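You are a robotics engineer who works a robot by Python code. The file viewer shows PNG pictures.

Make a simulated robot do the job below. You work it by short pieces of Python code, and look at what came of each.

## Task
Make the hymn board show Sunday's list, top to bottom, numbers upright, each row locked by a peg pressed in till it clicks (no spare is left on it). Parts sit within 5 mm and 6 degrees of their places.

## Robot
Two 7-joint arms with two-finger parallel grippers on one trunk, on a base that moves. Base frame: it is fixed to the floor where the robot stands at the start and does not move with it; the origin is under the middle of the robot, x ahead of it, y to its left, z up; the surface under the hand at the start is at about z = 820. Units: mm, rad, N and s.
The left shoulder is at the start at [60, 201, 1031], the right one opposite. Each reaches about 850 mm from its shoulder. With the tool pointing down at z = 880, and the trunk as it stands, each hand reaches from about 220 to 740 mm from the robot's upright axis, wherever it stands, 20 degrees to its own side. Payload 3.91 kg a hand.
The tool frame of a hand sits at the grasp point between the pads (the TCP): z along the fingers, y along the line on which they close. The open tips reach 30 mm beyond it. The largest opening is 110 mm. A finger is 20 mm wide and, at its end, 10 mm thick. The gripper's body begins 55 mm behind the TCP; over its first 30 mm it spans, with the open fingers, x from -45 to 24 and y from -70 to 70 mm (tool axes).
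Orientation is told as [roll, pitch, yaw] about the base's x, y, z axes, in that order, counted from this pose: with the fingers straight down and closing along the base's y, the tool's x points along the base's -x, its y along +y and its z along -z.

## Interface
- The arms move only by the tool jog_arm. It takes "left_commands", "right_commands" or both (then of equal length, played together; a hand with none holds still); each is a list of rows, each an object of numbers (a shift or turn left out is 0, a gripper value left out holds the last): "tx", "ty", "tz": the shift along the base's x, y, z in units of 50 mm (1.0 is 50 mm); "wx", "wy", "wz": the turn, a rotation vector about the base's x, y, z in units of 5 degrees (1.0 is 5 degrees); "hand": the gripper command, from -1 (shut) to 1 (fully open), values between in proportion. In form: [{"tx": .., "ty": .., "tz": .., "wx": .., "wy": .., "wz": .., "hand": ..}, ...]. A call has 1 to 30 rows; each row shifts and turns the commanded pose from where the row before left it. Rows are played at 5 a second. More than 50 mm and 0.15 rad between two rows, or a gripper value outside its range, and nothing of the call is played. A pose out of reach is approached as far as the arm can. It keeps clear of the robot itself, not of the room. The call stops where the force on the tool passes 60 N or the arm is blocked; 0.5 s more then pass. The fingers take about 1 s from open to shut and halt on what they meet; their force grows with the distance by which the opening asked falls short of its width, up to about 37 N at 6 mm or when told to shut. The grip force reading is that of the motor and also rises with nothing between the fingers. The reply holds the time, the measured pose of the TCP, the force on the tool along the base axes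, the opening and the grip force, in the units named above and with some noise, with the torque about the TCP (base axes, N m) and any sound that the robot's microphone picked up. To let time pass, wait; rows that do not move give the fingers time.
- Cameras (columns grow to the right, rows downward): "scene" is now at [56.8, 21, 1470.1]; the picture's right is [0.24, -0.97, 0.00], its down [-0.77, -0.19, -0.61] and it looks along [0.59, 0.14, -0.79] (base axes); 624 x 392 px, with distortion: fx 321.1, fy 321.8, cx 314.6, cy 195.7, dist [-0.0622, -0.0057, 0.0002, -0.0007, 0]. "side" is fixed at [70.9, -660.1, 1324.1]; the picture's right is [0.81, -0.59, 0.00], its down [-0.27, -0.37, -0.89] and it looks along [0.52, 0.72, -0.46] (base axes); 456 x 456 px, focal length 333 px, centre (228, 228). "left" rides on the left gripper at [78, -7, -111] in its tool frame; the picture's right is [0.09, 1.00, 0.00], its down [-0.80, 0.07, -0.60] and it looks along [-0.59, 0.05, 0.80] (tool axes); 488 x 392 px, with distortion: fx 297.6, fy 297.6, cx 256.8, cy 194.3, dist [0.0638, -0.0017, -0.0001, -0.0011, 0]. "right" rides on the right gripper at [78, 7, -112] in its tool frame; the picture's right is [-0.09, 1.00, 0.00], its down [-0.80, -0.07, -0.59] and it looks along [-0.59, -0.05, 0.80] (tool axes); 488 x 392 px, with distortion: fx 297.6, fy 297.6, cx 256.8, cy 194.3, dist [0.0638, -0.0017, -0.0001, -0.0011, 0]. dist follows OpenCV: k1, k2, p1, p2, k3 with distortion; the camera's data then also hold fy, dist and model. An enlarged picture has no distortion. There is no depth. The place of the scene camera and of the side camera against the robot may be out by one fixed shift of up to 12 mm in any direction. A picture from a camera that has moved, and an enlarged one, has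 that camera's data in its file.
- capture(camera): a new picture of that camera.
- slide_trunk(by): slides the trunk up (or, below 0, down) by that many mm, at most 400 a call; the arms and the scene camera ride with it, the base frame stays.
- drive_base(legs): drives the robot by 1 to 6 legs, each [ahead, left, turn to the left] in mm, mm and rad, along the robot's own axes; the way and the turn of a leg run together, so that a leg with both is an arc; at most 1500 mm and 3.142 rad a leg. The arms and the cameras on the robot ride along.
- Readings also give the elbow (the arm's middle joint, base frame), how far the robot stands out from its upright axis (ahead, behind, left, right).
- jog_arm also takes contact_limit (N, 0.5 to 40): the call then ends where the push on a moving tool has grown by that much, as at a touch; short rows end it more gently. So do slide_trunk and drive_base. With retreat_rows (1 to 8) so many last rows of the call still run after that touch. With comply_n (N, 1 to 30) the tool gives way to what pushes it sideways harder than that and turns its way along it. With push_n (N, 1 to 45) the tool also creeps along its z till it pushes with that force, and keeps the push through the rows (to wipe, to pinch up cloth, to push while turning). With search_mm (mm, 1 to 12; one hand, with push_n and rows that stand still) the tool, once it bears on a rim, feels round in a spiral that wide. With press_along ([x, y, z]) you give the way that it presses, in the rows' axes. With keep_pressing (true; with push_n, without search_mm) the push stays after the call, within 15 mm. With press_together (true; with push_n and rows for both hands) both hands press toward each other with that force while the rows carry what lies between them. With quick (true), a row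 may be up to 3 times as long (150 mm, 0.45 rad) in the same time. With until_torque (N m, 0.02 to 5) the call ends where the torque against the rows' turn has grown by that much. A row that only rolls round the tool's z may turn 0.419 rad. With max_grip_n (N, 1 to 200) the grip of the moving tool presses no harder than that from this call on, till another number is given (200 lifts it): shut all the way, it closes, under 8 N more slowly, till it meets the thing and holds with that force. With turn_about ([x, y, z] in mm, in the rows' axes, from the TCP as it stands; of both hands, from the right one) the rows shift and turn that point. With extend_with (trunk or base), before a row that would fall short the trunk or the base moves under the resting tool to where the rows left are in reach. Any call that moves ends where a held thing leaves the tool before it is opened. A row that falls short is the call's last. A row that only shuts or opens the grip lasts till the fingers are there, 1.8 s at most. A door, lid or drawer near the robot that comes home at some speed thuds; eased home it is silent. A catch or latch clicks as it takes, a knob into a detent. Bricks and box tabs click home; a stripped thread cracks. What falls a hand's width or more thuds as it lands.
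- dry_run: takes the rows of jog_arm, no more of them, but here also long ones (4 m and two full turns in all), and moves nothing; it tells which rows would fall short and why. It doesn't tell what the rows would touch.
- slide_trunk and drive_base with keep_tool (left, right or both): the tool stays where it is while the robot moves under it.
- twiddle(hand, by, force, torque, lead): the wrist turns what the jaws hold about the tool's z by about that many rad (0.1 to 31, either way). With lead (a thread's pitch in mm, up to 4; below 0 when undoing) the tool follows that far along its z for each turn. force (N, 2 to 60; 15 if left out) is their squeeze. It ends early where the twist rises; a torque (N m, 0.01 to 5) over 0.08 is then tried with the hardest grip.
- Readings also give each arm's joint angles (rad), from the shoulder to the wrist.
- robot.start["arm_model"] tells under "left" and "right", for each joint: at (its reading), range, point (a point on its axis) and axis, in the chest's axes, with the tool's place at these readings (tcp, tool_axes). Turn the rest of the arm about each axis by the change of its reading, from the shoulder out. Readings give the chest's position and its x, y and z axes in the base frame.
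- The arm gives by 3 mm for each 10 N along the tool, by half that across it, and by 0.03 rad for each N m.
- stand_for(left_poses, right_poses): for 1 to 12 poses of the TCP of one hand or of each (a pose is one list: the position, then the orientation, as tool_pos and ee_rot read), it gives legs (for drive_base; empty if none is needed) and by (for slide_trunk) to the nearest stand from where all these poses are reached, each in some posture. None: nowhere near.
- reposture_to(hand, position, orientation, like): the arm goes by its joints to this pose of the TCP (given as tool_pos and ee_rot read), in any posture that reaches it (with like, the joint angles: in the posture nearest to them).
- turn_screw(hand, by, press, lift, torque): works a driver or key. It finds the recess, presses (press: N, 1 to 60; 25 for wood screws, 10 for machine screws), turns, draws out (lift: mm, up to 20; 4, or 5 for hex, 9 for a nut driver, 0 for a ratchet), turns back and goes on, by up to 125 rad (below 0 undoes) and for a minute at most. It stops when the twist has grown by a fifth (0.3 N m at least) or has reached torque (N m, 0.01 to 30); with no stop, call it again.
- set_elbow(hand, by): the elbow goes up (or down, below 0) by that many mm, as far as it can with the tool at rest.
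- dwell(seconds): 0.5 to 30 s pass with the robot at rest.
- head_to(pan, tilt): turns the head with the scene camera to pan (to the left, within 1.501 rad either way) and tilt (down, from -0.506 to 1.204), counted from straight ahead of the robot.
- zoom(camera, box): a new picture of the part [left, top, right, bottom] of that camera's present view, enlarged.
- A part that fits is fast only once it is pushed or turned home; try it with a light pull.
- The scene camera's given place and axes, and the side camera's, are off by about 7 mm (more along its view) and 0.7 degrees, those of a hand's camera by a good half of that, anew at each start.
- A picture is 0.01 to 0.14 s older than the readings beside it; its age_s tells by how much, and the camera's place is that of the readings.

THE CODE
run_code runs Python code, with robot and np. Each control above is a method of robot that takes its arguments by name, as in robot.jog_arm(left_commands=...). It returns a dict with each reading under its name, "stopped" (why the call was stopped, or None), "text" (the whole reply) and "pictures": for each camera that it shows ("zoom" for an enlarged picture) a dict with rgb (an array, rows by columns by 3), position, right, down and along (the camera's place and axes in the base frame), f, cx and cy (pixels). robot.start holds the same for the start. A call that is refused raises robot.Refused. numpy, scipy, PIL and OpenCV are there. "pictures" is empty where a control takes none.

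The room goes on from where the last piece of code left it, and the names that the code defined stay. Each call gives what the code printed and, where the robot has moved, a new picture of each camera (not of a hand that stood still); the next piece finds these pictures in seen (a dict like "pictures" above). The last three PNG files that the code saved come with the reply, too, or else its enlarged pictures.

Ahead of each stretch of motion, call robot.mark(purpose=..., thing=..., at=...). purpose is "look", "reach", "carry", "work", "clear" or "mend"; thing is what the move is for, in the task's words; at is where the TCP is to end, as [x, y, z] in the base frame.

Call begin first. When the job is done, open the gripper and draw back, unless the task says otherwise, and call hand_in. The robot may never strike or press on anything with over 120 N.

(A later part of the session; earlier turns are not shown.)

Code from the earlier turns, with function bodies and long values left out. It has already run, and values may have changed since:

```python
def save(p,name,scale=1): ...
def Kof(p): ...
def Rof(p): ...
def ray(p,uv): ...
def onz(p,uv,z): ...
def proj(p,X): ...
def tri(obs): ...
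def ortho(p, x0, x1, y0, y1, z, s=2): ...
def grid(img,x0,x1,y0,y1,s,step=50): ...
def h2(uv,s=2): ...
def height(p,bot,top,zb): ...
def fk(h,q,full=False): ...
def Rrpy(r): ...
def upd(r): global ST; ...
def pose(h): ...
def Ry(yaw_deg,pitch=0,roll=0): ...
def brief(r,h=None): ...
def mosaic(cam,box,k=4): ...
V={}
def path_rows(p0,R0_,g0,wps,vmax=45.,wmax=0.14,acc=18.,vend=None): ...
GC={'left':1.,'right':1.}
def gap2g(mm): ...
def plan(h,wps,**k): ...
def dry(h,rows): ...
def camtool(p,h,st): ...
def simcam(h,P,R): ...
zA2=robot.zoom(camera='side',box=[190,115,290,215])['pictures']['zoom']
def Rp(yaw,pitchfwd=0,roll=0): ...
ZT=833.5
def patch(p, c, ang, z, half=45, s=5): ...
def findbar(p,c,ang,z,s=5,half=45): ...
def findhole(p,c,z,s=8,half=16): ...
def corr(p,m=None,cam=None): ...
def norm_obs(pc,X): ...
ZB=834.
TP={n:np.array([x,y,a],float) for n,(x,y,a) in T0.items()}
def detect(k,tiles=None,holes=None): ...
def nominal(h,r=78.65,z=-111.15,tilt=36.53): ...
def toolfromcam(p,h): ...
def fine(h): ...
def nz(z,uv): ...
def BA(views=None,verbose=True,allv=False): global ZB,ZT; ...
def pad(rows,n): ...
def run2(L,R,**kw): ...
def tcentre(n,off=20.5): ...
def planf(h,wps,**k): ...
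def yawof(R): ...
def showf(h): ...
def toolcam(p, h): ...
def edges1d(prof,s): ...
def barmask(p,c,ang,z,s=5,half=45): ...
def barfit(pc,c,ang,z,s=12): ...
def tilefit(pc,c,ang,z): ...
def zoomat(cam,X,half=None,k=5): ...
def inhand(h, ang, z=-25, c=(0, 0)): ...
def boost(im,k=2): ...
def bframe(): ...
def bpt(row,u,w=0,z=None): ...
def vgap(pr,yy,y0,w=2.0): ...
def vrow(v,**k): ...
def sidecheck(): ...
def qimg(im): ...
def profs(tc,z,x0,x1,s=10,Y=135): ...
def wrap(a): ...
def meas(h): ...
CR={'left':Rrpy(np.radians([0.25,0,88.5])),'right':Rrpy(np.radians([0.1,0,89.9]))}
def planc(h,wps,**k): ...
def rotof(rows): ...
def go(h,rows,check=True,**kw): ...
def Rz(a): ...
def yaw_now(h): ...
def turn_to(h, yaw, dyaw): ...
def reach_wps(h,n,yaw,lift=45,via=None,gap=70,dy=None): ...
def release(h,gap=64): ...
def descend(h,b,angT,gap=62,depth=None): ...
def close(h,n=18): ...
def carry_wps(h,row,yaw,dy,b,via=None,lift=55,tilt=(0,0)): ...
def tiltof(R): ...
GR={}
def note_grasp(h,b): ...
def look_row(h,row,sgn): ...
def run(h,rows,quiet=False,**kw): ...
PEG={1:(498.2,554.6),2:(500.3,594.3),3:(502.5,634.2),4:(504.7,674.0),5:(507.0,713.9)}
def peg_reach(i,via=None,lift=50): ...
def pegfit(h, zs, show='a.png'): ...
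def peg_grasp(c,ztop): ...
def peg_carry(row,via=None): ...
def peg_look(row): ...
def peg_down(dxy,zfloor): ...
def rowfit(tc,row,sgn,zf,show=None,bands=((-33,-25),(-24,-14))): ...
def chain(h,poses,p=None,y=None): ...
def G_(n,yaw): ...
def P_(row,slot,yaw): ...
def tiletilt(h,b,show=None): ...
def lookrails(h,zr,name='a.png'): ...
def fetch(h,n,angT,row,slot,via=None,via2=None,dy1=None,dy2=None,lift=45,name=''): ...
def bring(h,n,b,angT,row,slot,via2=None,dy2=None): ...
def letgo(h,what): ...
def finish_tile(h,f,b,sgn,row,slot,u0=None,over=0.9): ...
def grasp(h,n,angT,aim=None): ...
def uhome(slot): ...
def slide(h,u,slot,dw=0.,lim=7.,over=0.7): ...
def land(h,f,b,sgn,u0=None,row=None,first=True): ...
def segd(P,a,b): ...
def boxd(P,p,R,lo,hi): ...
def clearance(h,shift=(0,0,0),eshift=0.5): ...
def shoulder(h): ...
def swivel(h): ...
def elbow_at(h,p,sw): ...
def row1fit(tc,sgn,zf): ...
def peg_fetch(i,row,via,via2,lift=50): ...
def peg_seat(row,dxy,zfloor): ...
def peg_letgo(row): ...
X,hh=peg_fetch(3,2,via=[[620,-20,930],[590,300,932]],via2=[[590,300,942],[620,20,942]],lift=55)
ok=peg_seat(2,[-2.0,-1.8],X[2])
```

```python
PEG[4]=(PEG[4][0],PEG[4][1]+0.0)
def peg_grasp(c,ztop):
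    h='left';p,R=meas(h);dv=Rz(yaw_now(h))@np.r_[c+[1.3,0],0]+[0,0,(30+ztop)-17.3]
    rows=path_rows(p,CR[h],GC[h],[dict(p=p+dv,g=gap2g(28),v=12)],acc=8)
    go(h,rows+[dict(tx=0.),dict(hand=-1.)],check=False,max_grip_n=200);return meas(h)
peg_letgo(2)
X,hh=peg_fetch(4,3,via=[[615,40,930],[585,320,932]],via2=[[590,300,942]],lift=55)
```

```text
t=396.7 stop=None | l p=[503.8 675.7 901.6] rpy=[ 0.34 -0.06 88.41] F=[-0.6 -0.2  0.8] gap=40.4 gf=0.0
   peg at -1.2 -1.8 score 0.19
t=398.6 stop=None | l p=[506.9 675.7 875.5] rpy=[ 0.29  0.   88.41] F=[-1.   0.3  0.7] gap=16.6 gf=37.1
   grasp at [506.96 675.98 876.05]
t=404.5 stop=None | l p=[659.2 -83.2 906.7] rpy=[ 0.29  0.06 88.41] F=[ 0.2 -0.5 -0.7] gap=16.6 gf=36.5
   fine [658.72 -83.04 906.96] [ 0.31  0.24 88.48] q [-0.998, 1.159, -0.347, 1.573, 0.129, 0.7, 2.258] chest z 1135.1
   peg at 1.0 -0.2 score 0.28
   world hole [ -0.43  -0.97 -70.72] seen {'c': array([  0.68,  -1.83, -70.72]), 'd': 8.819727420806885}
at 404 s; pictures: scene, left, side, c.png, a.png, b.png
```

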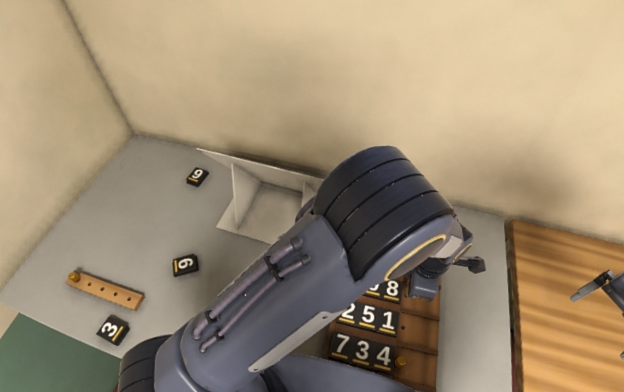

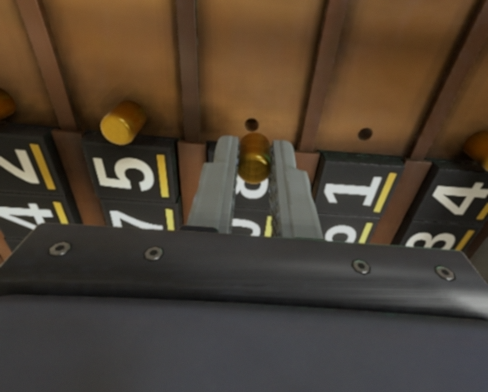

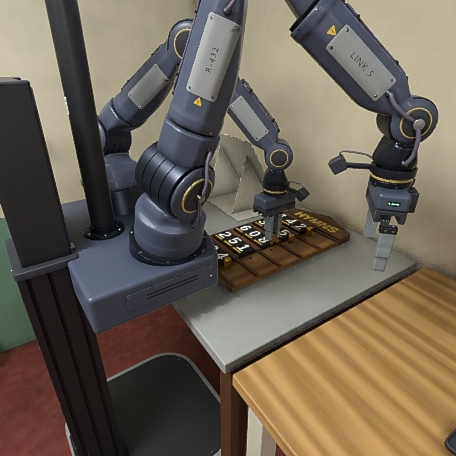

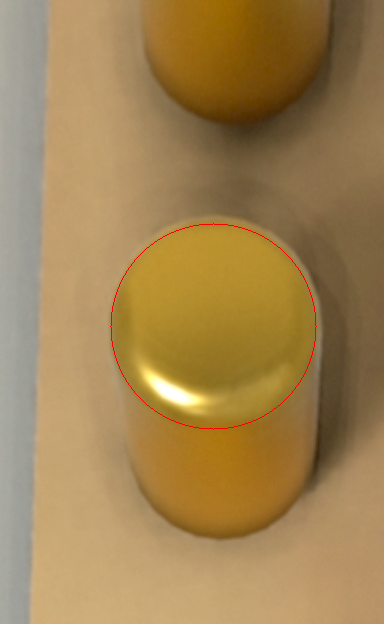

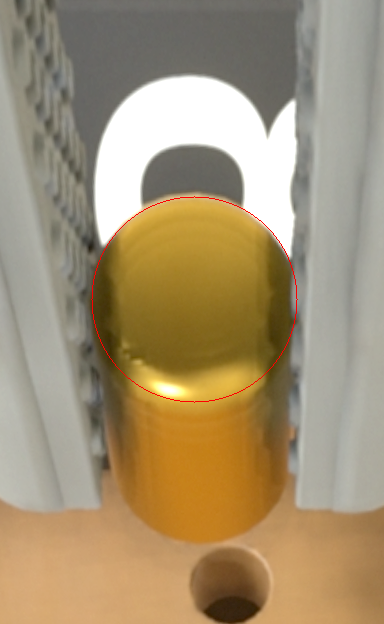

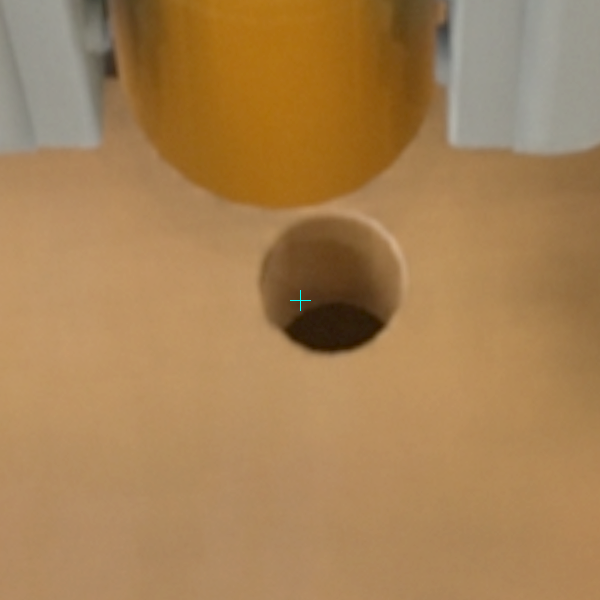

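```python
ok=peg_seat(3,[0.0,-1.6],X[2]);print(ok)
```

```text
t=407.4 stop=stopped in row 12 (left hand): the force on the tool changed by as much as was asked; the commanded pose now lies on the row's line, as far along as the tool got | l p=[661.5 -82.  879.5] rpy=[ 0.17  0.06 88.52] F=[ 1.2 -0.2 -1. ] gap=16.6 gf=37.0
   down 26.6 of 30.2 at [661.94 -82.68 880.2 ]
t=409.0 stop=None | l p=[661.8 -82.7 874.3] rpy=[ 0.29  0.   88.52] F=[-3.8  3.3 19.7] gap=16.6 gf=36.7
   >> ['heard: snap']
   snap True z 874.6108847498335
   up 8.3 F 1.6 z 874.6
   up 1.8 F -6.5 z 875.2
True
at 411 s; pictures: scene, left, side, c.png
```

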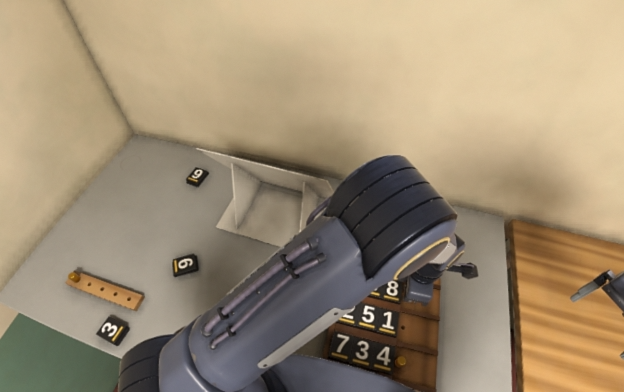

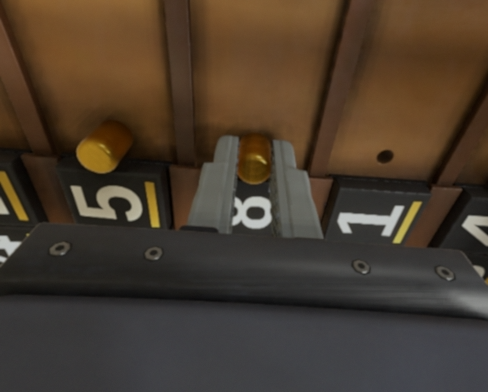

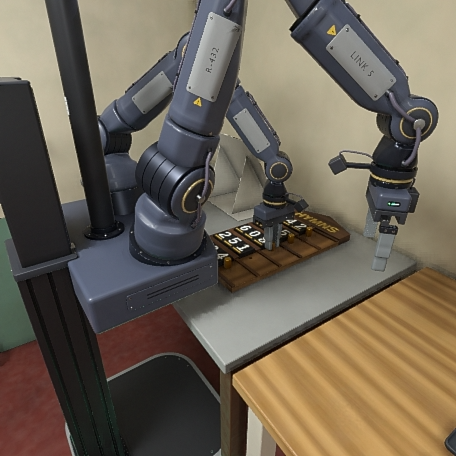

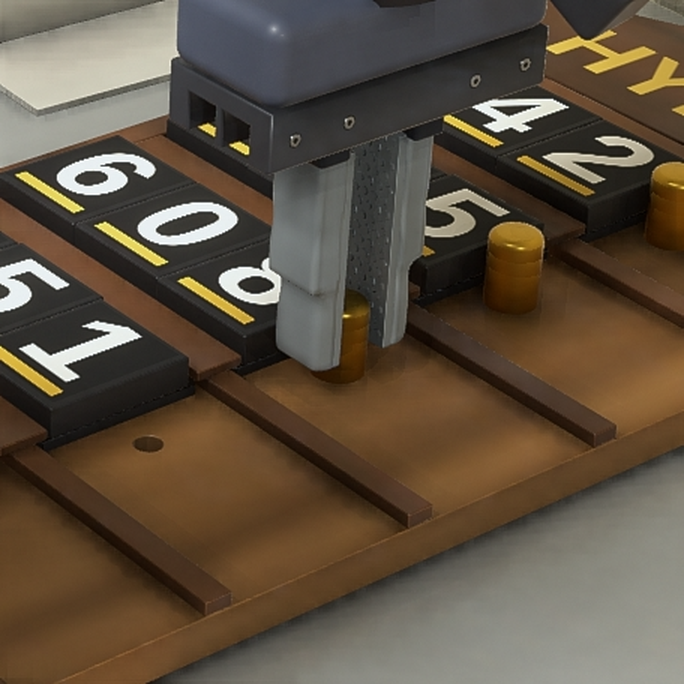

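```python
peg_letgo(3)
X,hh=peg_fetch(5,4,via=[[590,320,932]],via2=[[590,300,942]],lift=55)
```

```text
t=418.3 stop=None | l p=[506.  715.8 903.3] rpy=[ 0.11  0.4  88.69] F=[-0.2  1.5 -0.1] gap=40.0 gf=0.1
   peg at 0.8 -1.4 score 0.19
t=420.2 stop=None | l p=[508.5 716.6 875.9] rpy=[ 0.4   0.4  88.69] F=[-0.2  0.   0.3] gap=16.4 gf=37.1
   grasp at [508.42 716.17 876.11]
t=426.3 stop=None | l p=[583.9 -82.4 908. ] rpy=[ 0.34  0.11 88.81] F=[-0.6 -0.5 -0.7] gap=16.4 gf=37.0
   fine [583.75 -82.74 907.43] [ 0.35  0.12 88.84] q [-1.129, 1.114, -0.316, 1.773, 0.159, 0.572, 2.361] chest z 1141.4
   peg at -0.4 -0.2 score 0.30
   world hole [  0.89  -0.13 -71.6 ] seen {'c': array([  1.52,  -1.09, -71.6 ]), 'd': 8.482572078704834}
at 426 s; pictures: scene, left, side, c.png, a.png, b.png
```

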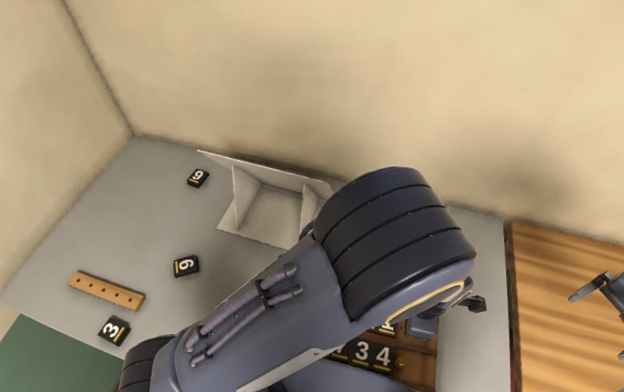

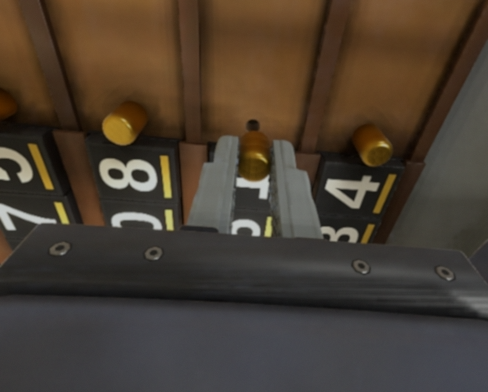

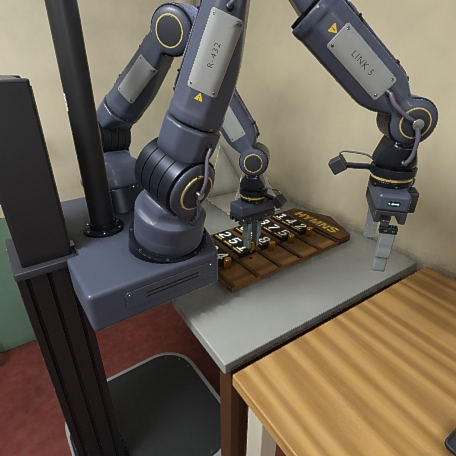

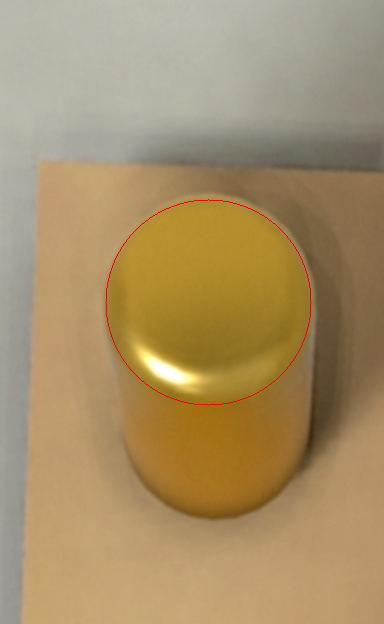

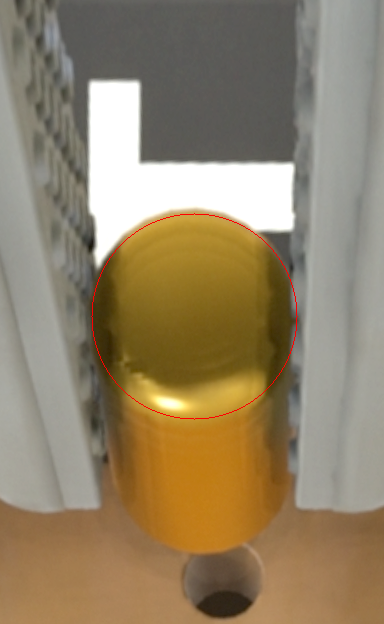

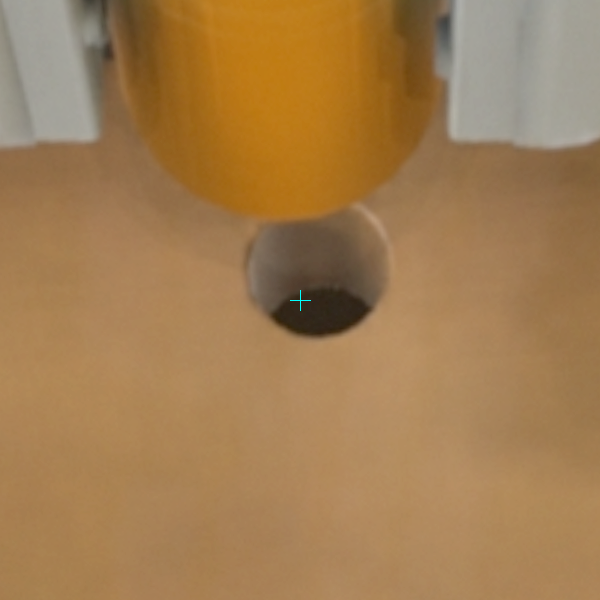

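```python
ok=peg_seat(4,[2.2,-0.8],X[2]);print(ok)
```

```text
t=429.1 stop=stopped in row 12 (left hand): the force on the tool changed by as much as was asked; the commanded pose now lies on the row's line, as far along as the tool got | l p=[584.3 -79.4 879.7] rpy=[ 0.29 -0.06 88.75] F=[ 1.   1.  -2.3] gap=16.4 gf=36.5
   down 27.6 of 31.0 at [584.82 -79.82 880.16]
t=430.7 stop=None | l p=[584.2 -79.7 875.5] rpy=[ 0.17 -0.29 88.75] F=[-0.5  5.  21. ] gap=16.4 gf=37.5
   >> ['heard: snap']
   snap True z 875.8708294135113
   up 8.9 F -3.7 z 875.8
True
at 432 s; pictures: scene, left, side, c.png
```

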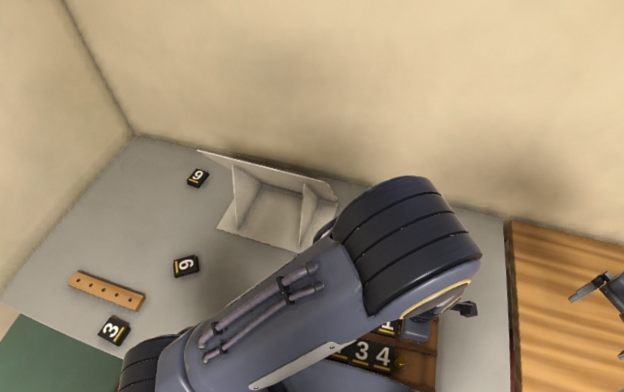

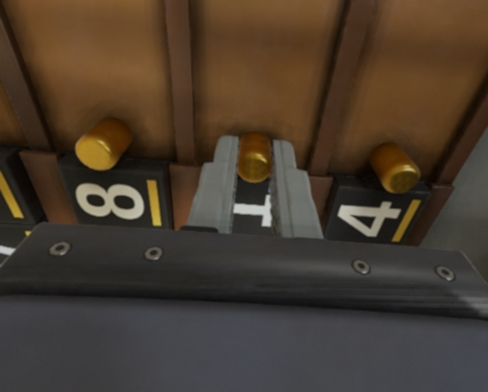

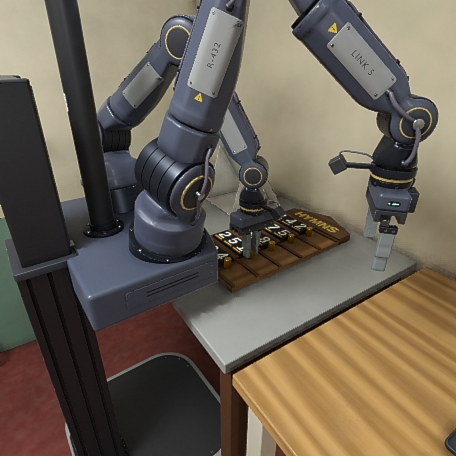

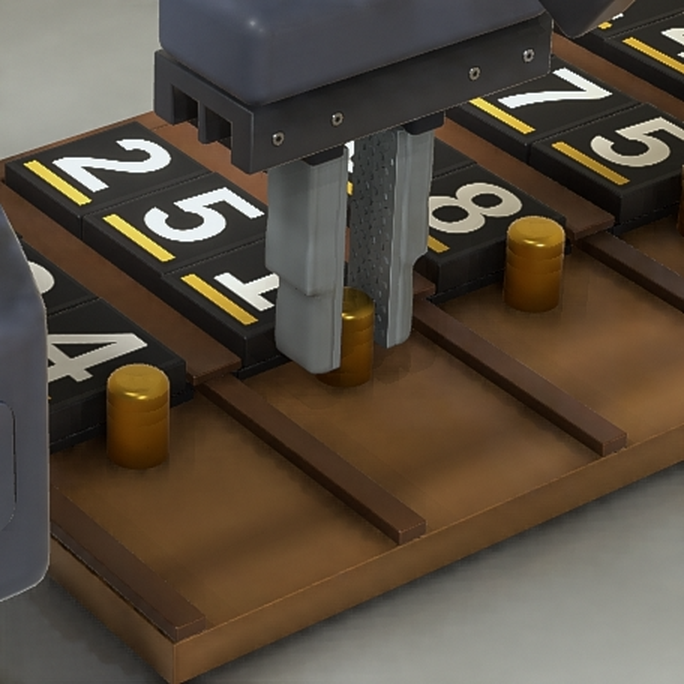

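```python
robot.mark(purpose='clear',thing='peg of row 4 and the hymn board',at=[570,400,1040]);release('left',34)
p0,_=meas('left')
r=go('left',planc('left',[dict(p=p0+[0,0,65],r=35,g=GC['left']),dict(p=[570,400,1040],R=Ry(60),g=1.)]))
V['fin']=mosaic('scene',[310,180,470,385],5);pc=corr(V['fin'])
d,ew,eu,BANG=bframe()
im,_=patch(pc,bpt(3,35,20),BANG,ZB+14,(150,255),2.2);save(boost(im,1.2),'a.png')
for row in range(1,6):
    out=[]
    for s in(1,2,3):
        q=barfit(pc,bpt(row,uhome(s)),BANG,ZB+14)
        if q: e=q['centre']-bpt(row,uhome(s));out.append('u%+.1f w%+.1f a%+.1f'%(e@eu,e@ew,q['ang']-BANG))
        else: out.append('-')
    print(row,out)
z=robot.zoom(camera='side',box=[205,195,345,300])['pictures']['zoom'];save(z,'b.png',2.2)
ms=mosaic('scene',[60,130,340,360],2.5);pm=corr(ms)
for n in('3c','6a','9'):
    q=barfit(pm,tcentre(n),TP[n][2],ZT);print(n,q and (q['centre']-tcentre(n),q['ang']-TP[n][2]))
print(robot.capture(camera='scene')['text'])
zc_=robot.zoom(camera='side',box=[190,115,290,215])['pictures']['zoom'];save(np.hstack([zc_['rgb'],zA2['rgb']]),'c.png')
```

```text
t=437.2 stop=None | l p=[ 569.2  401.1 1041.5] rpy=[ 0.4   0.06 60.28] F=[ 0.6  0.1 -0.4] gap=108.5 gf=0.0
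1 ['u+0.7 w+2.6 a-0.1', 'u+0.6 w+1.3 a-0.1', 'u+0.5 w+0.8 a-0.1']
2 ['u+0.8 w+1.5 a-0.2', 'u+0.7 w+0.8 a-0.1', 'u+0.6 w+2.4 a-0.2']
3 ['u+0.9 w+1.7 a-0.2', 'u+0.9 w+1.8 a-0.2', 'u+0.8 w+0.9 a-0.3']
4 ['u+1.1 w+1.2 a-0.1', 'u+1.1 w+2.2 a-0.1', 'u+1.0 w+0.8 a-0.1']
5 ['u+1.3 w+2.1 a-0.1', 'u+1.2 w+0.8 a-0.1', 'u+1.0 w+1.3 a+0.0']
3c None
6a (array([0.33, 0.15]), np.float64(0.017264117114514477))
9 (array([0.54, 0.49]), np.float64(0.22994588112174696))
taken
at 437 s; pictures: scene, left, side, a.png, b.png, c.png
```

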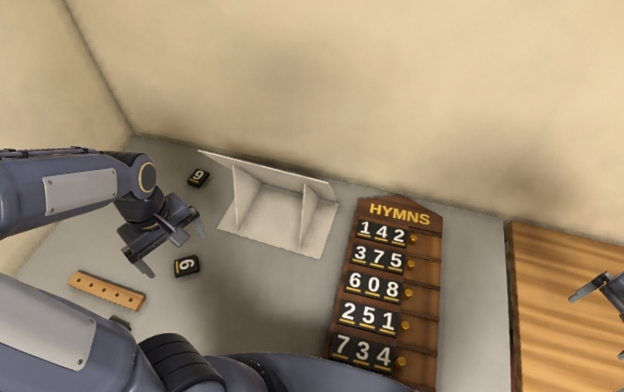

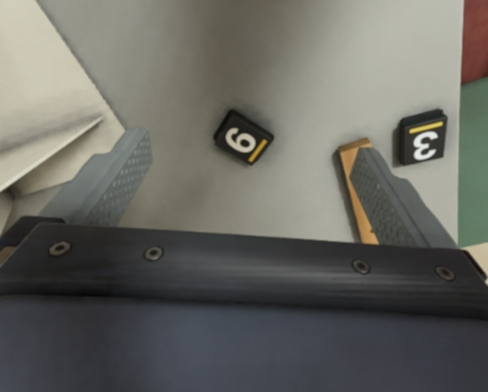

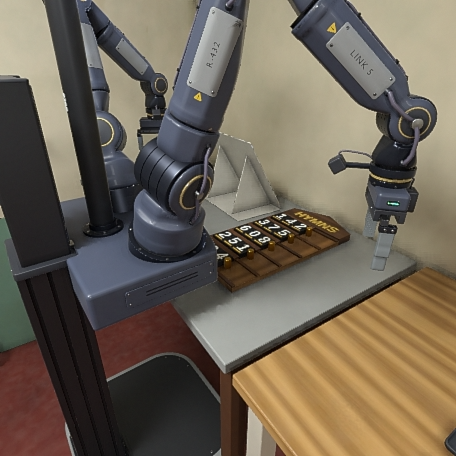

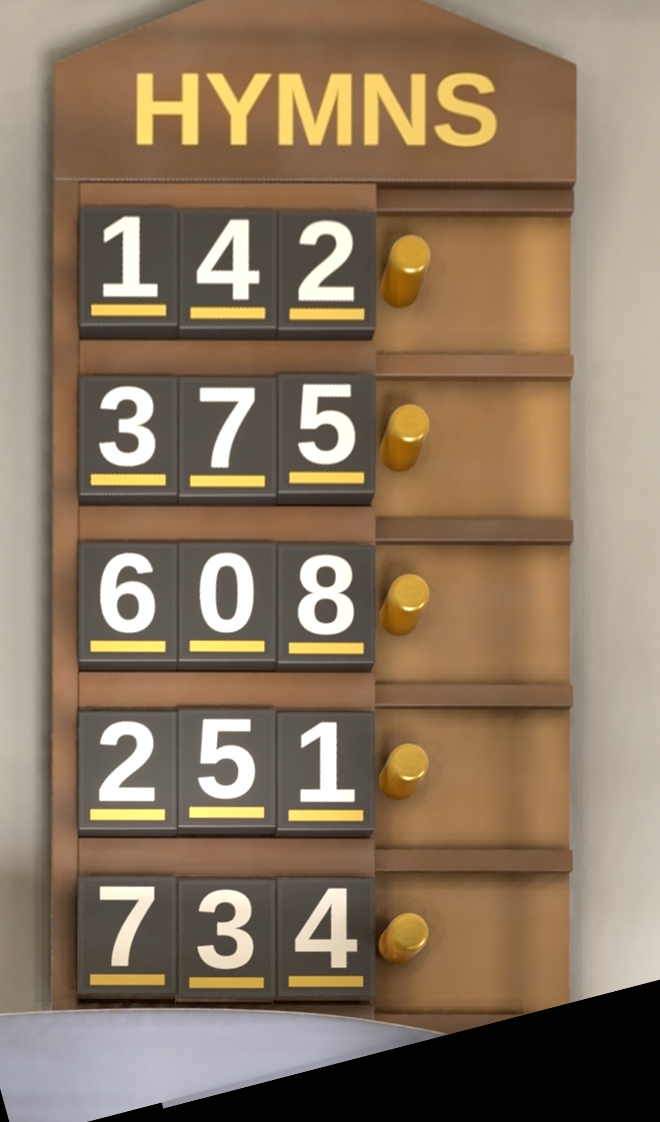

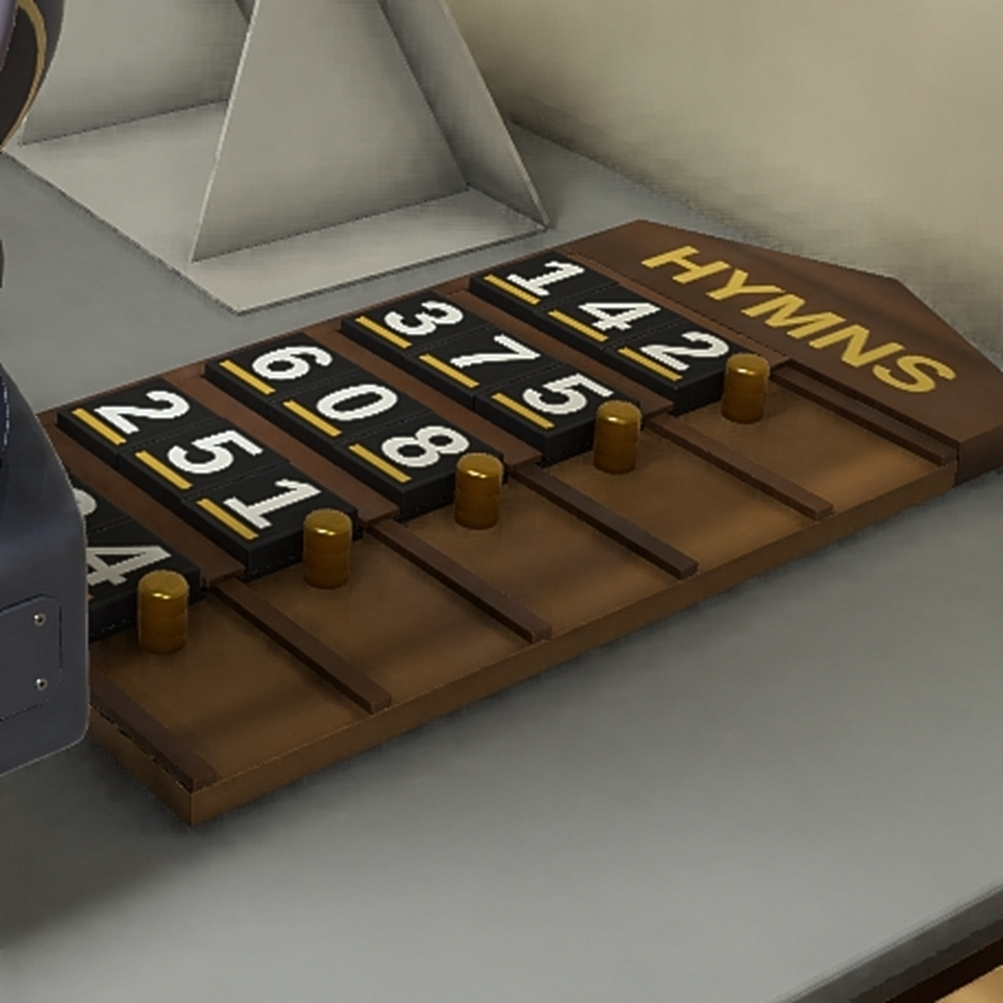

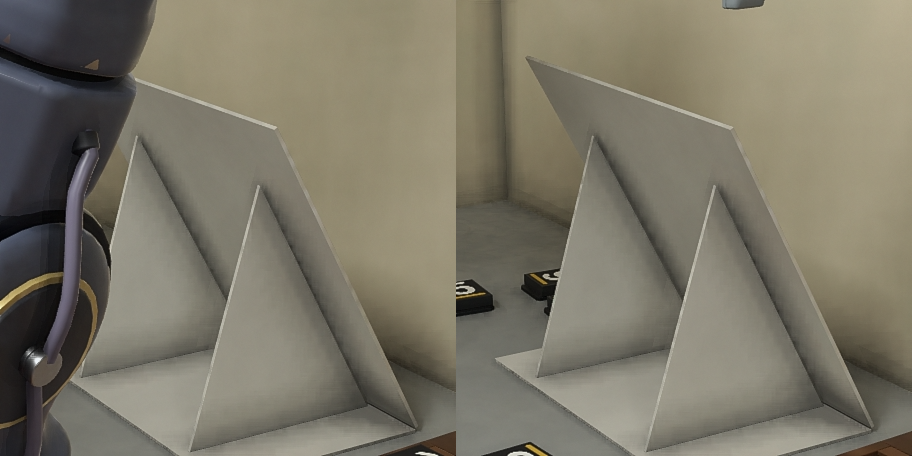

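Request:
hand_in()

```text
Handed in.
```

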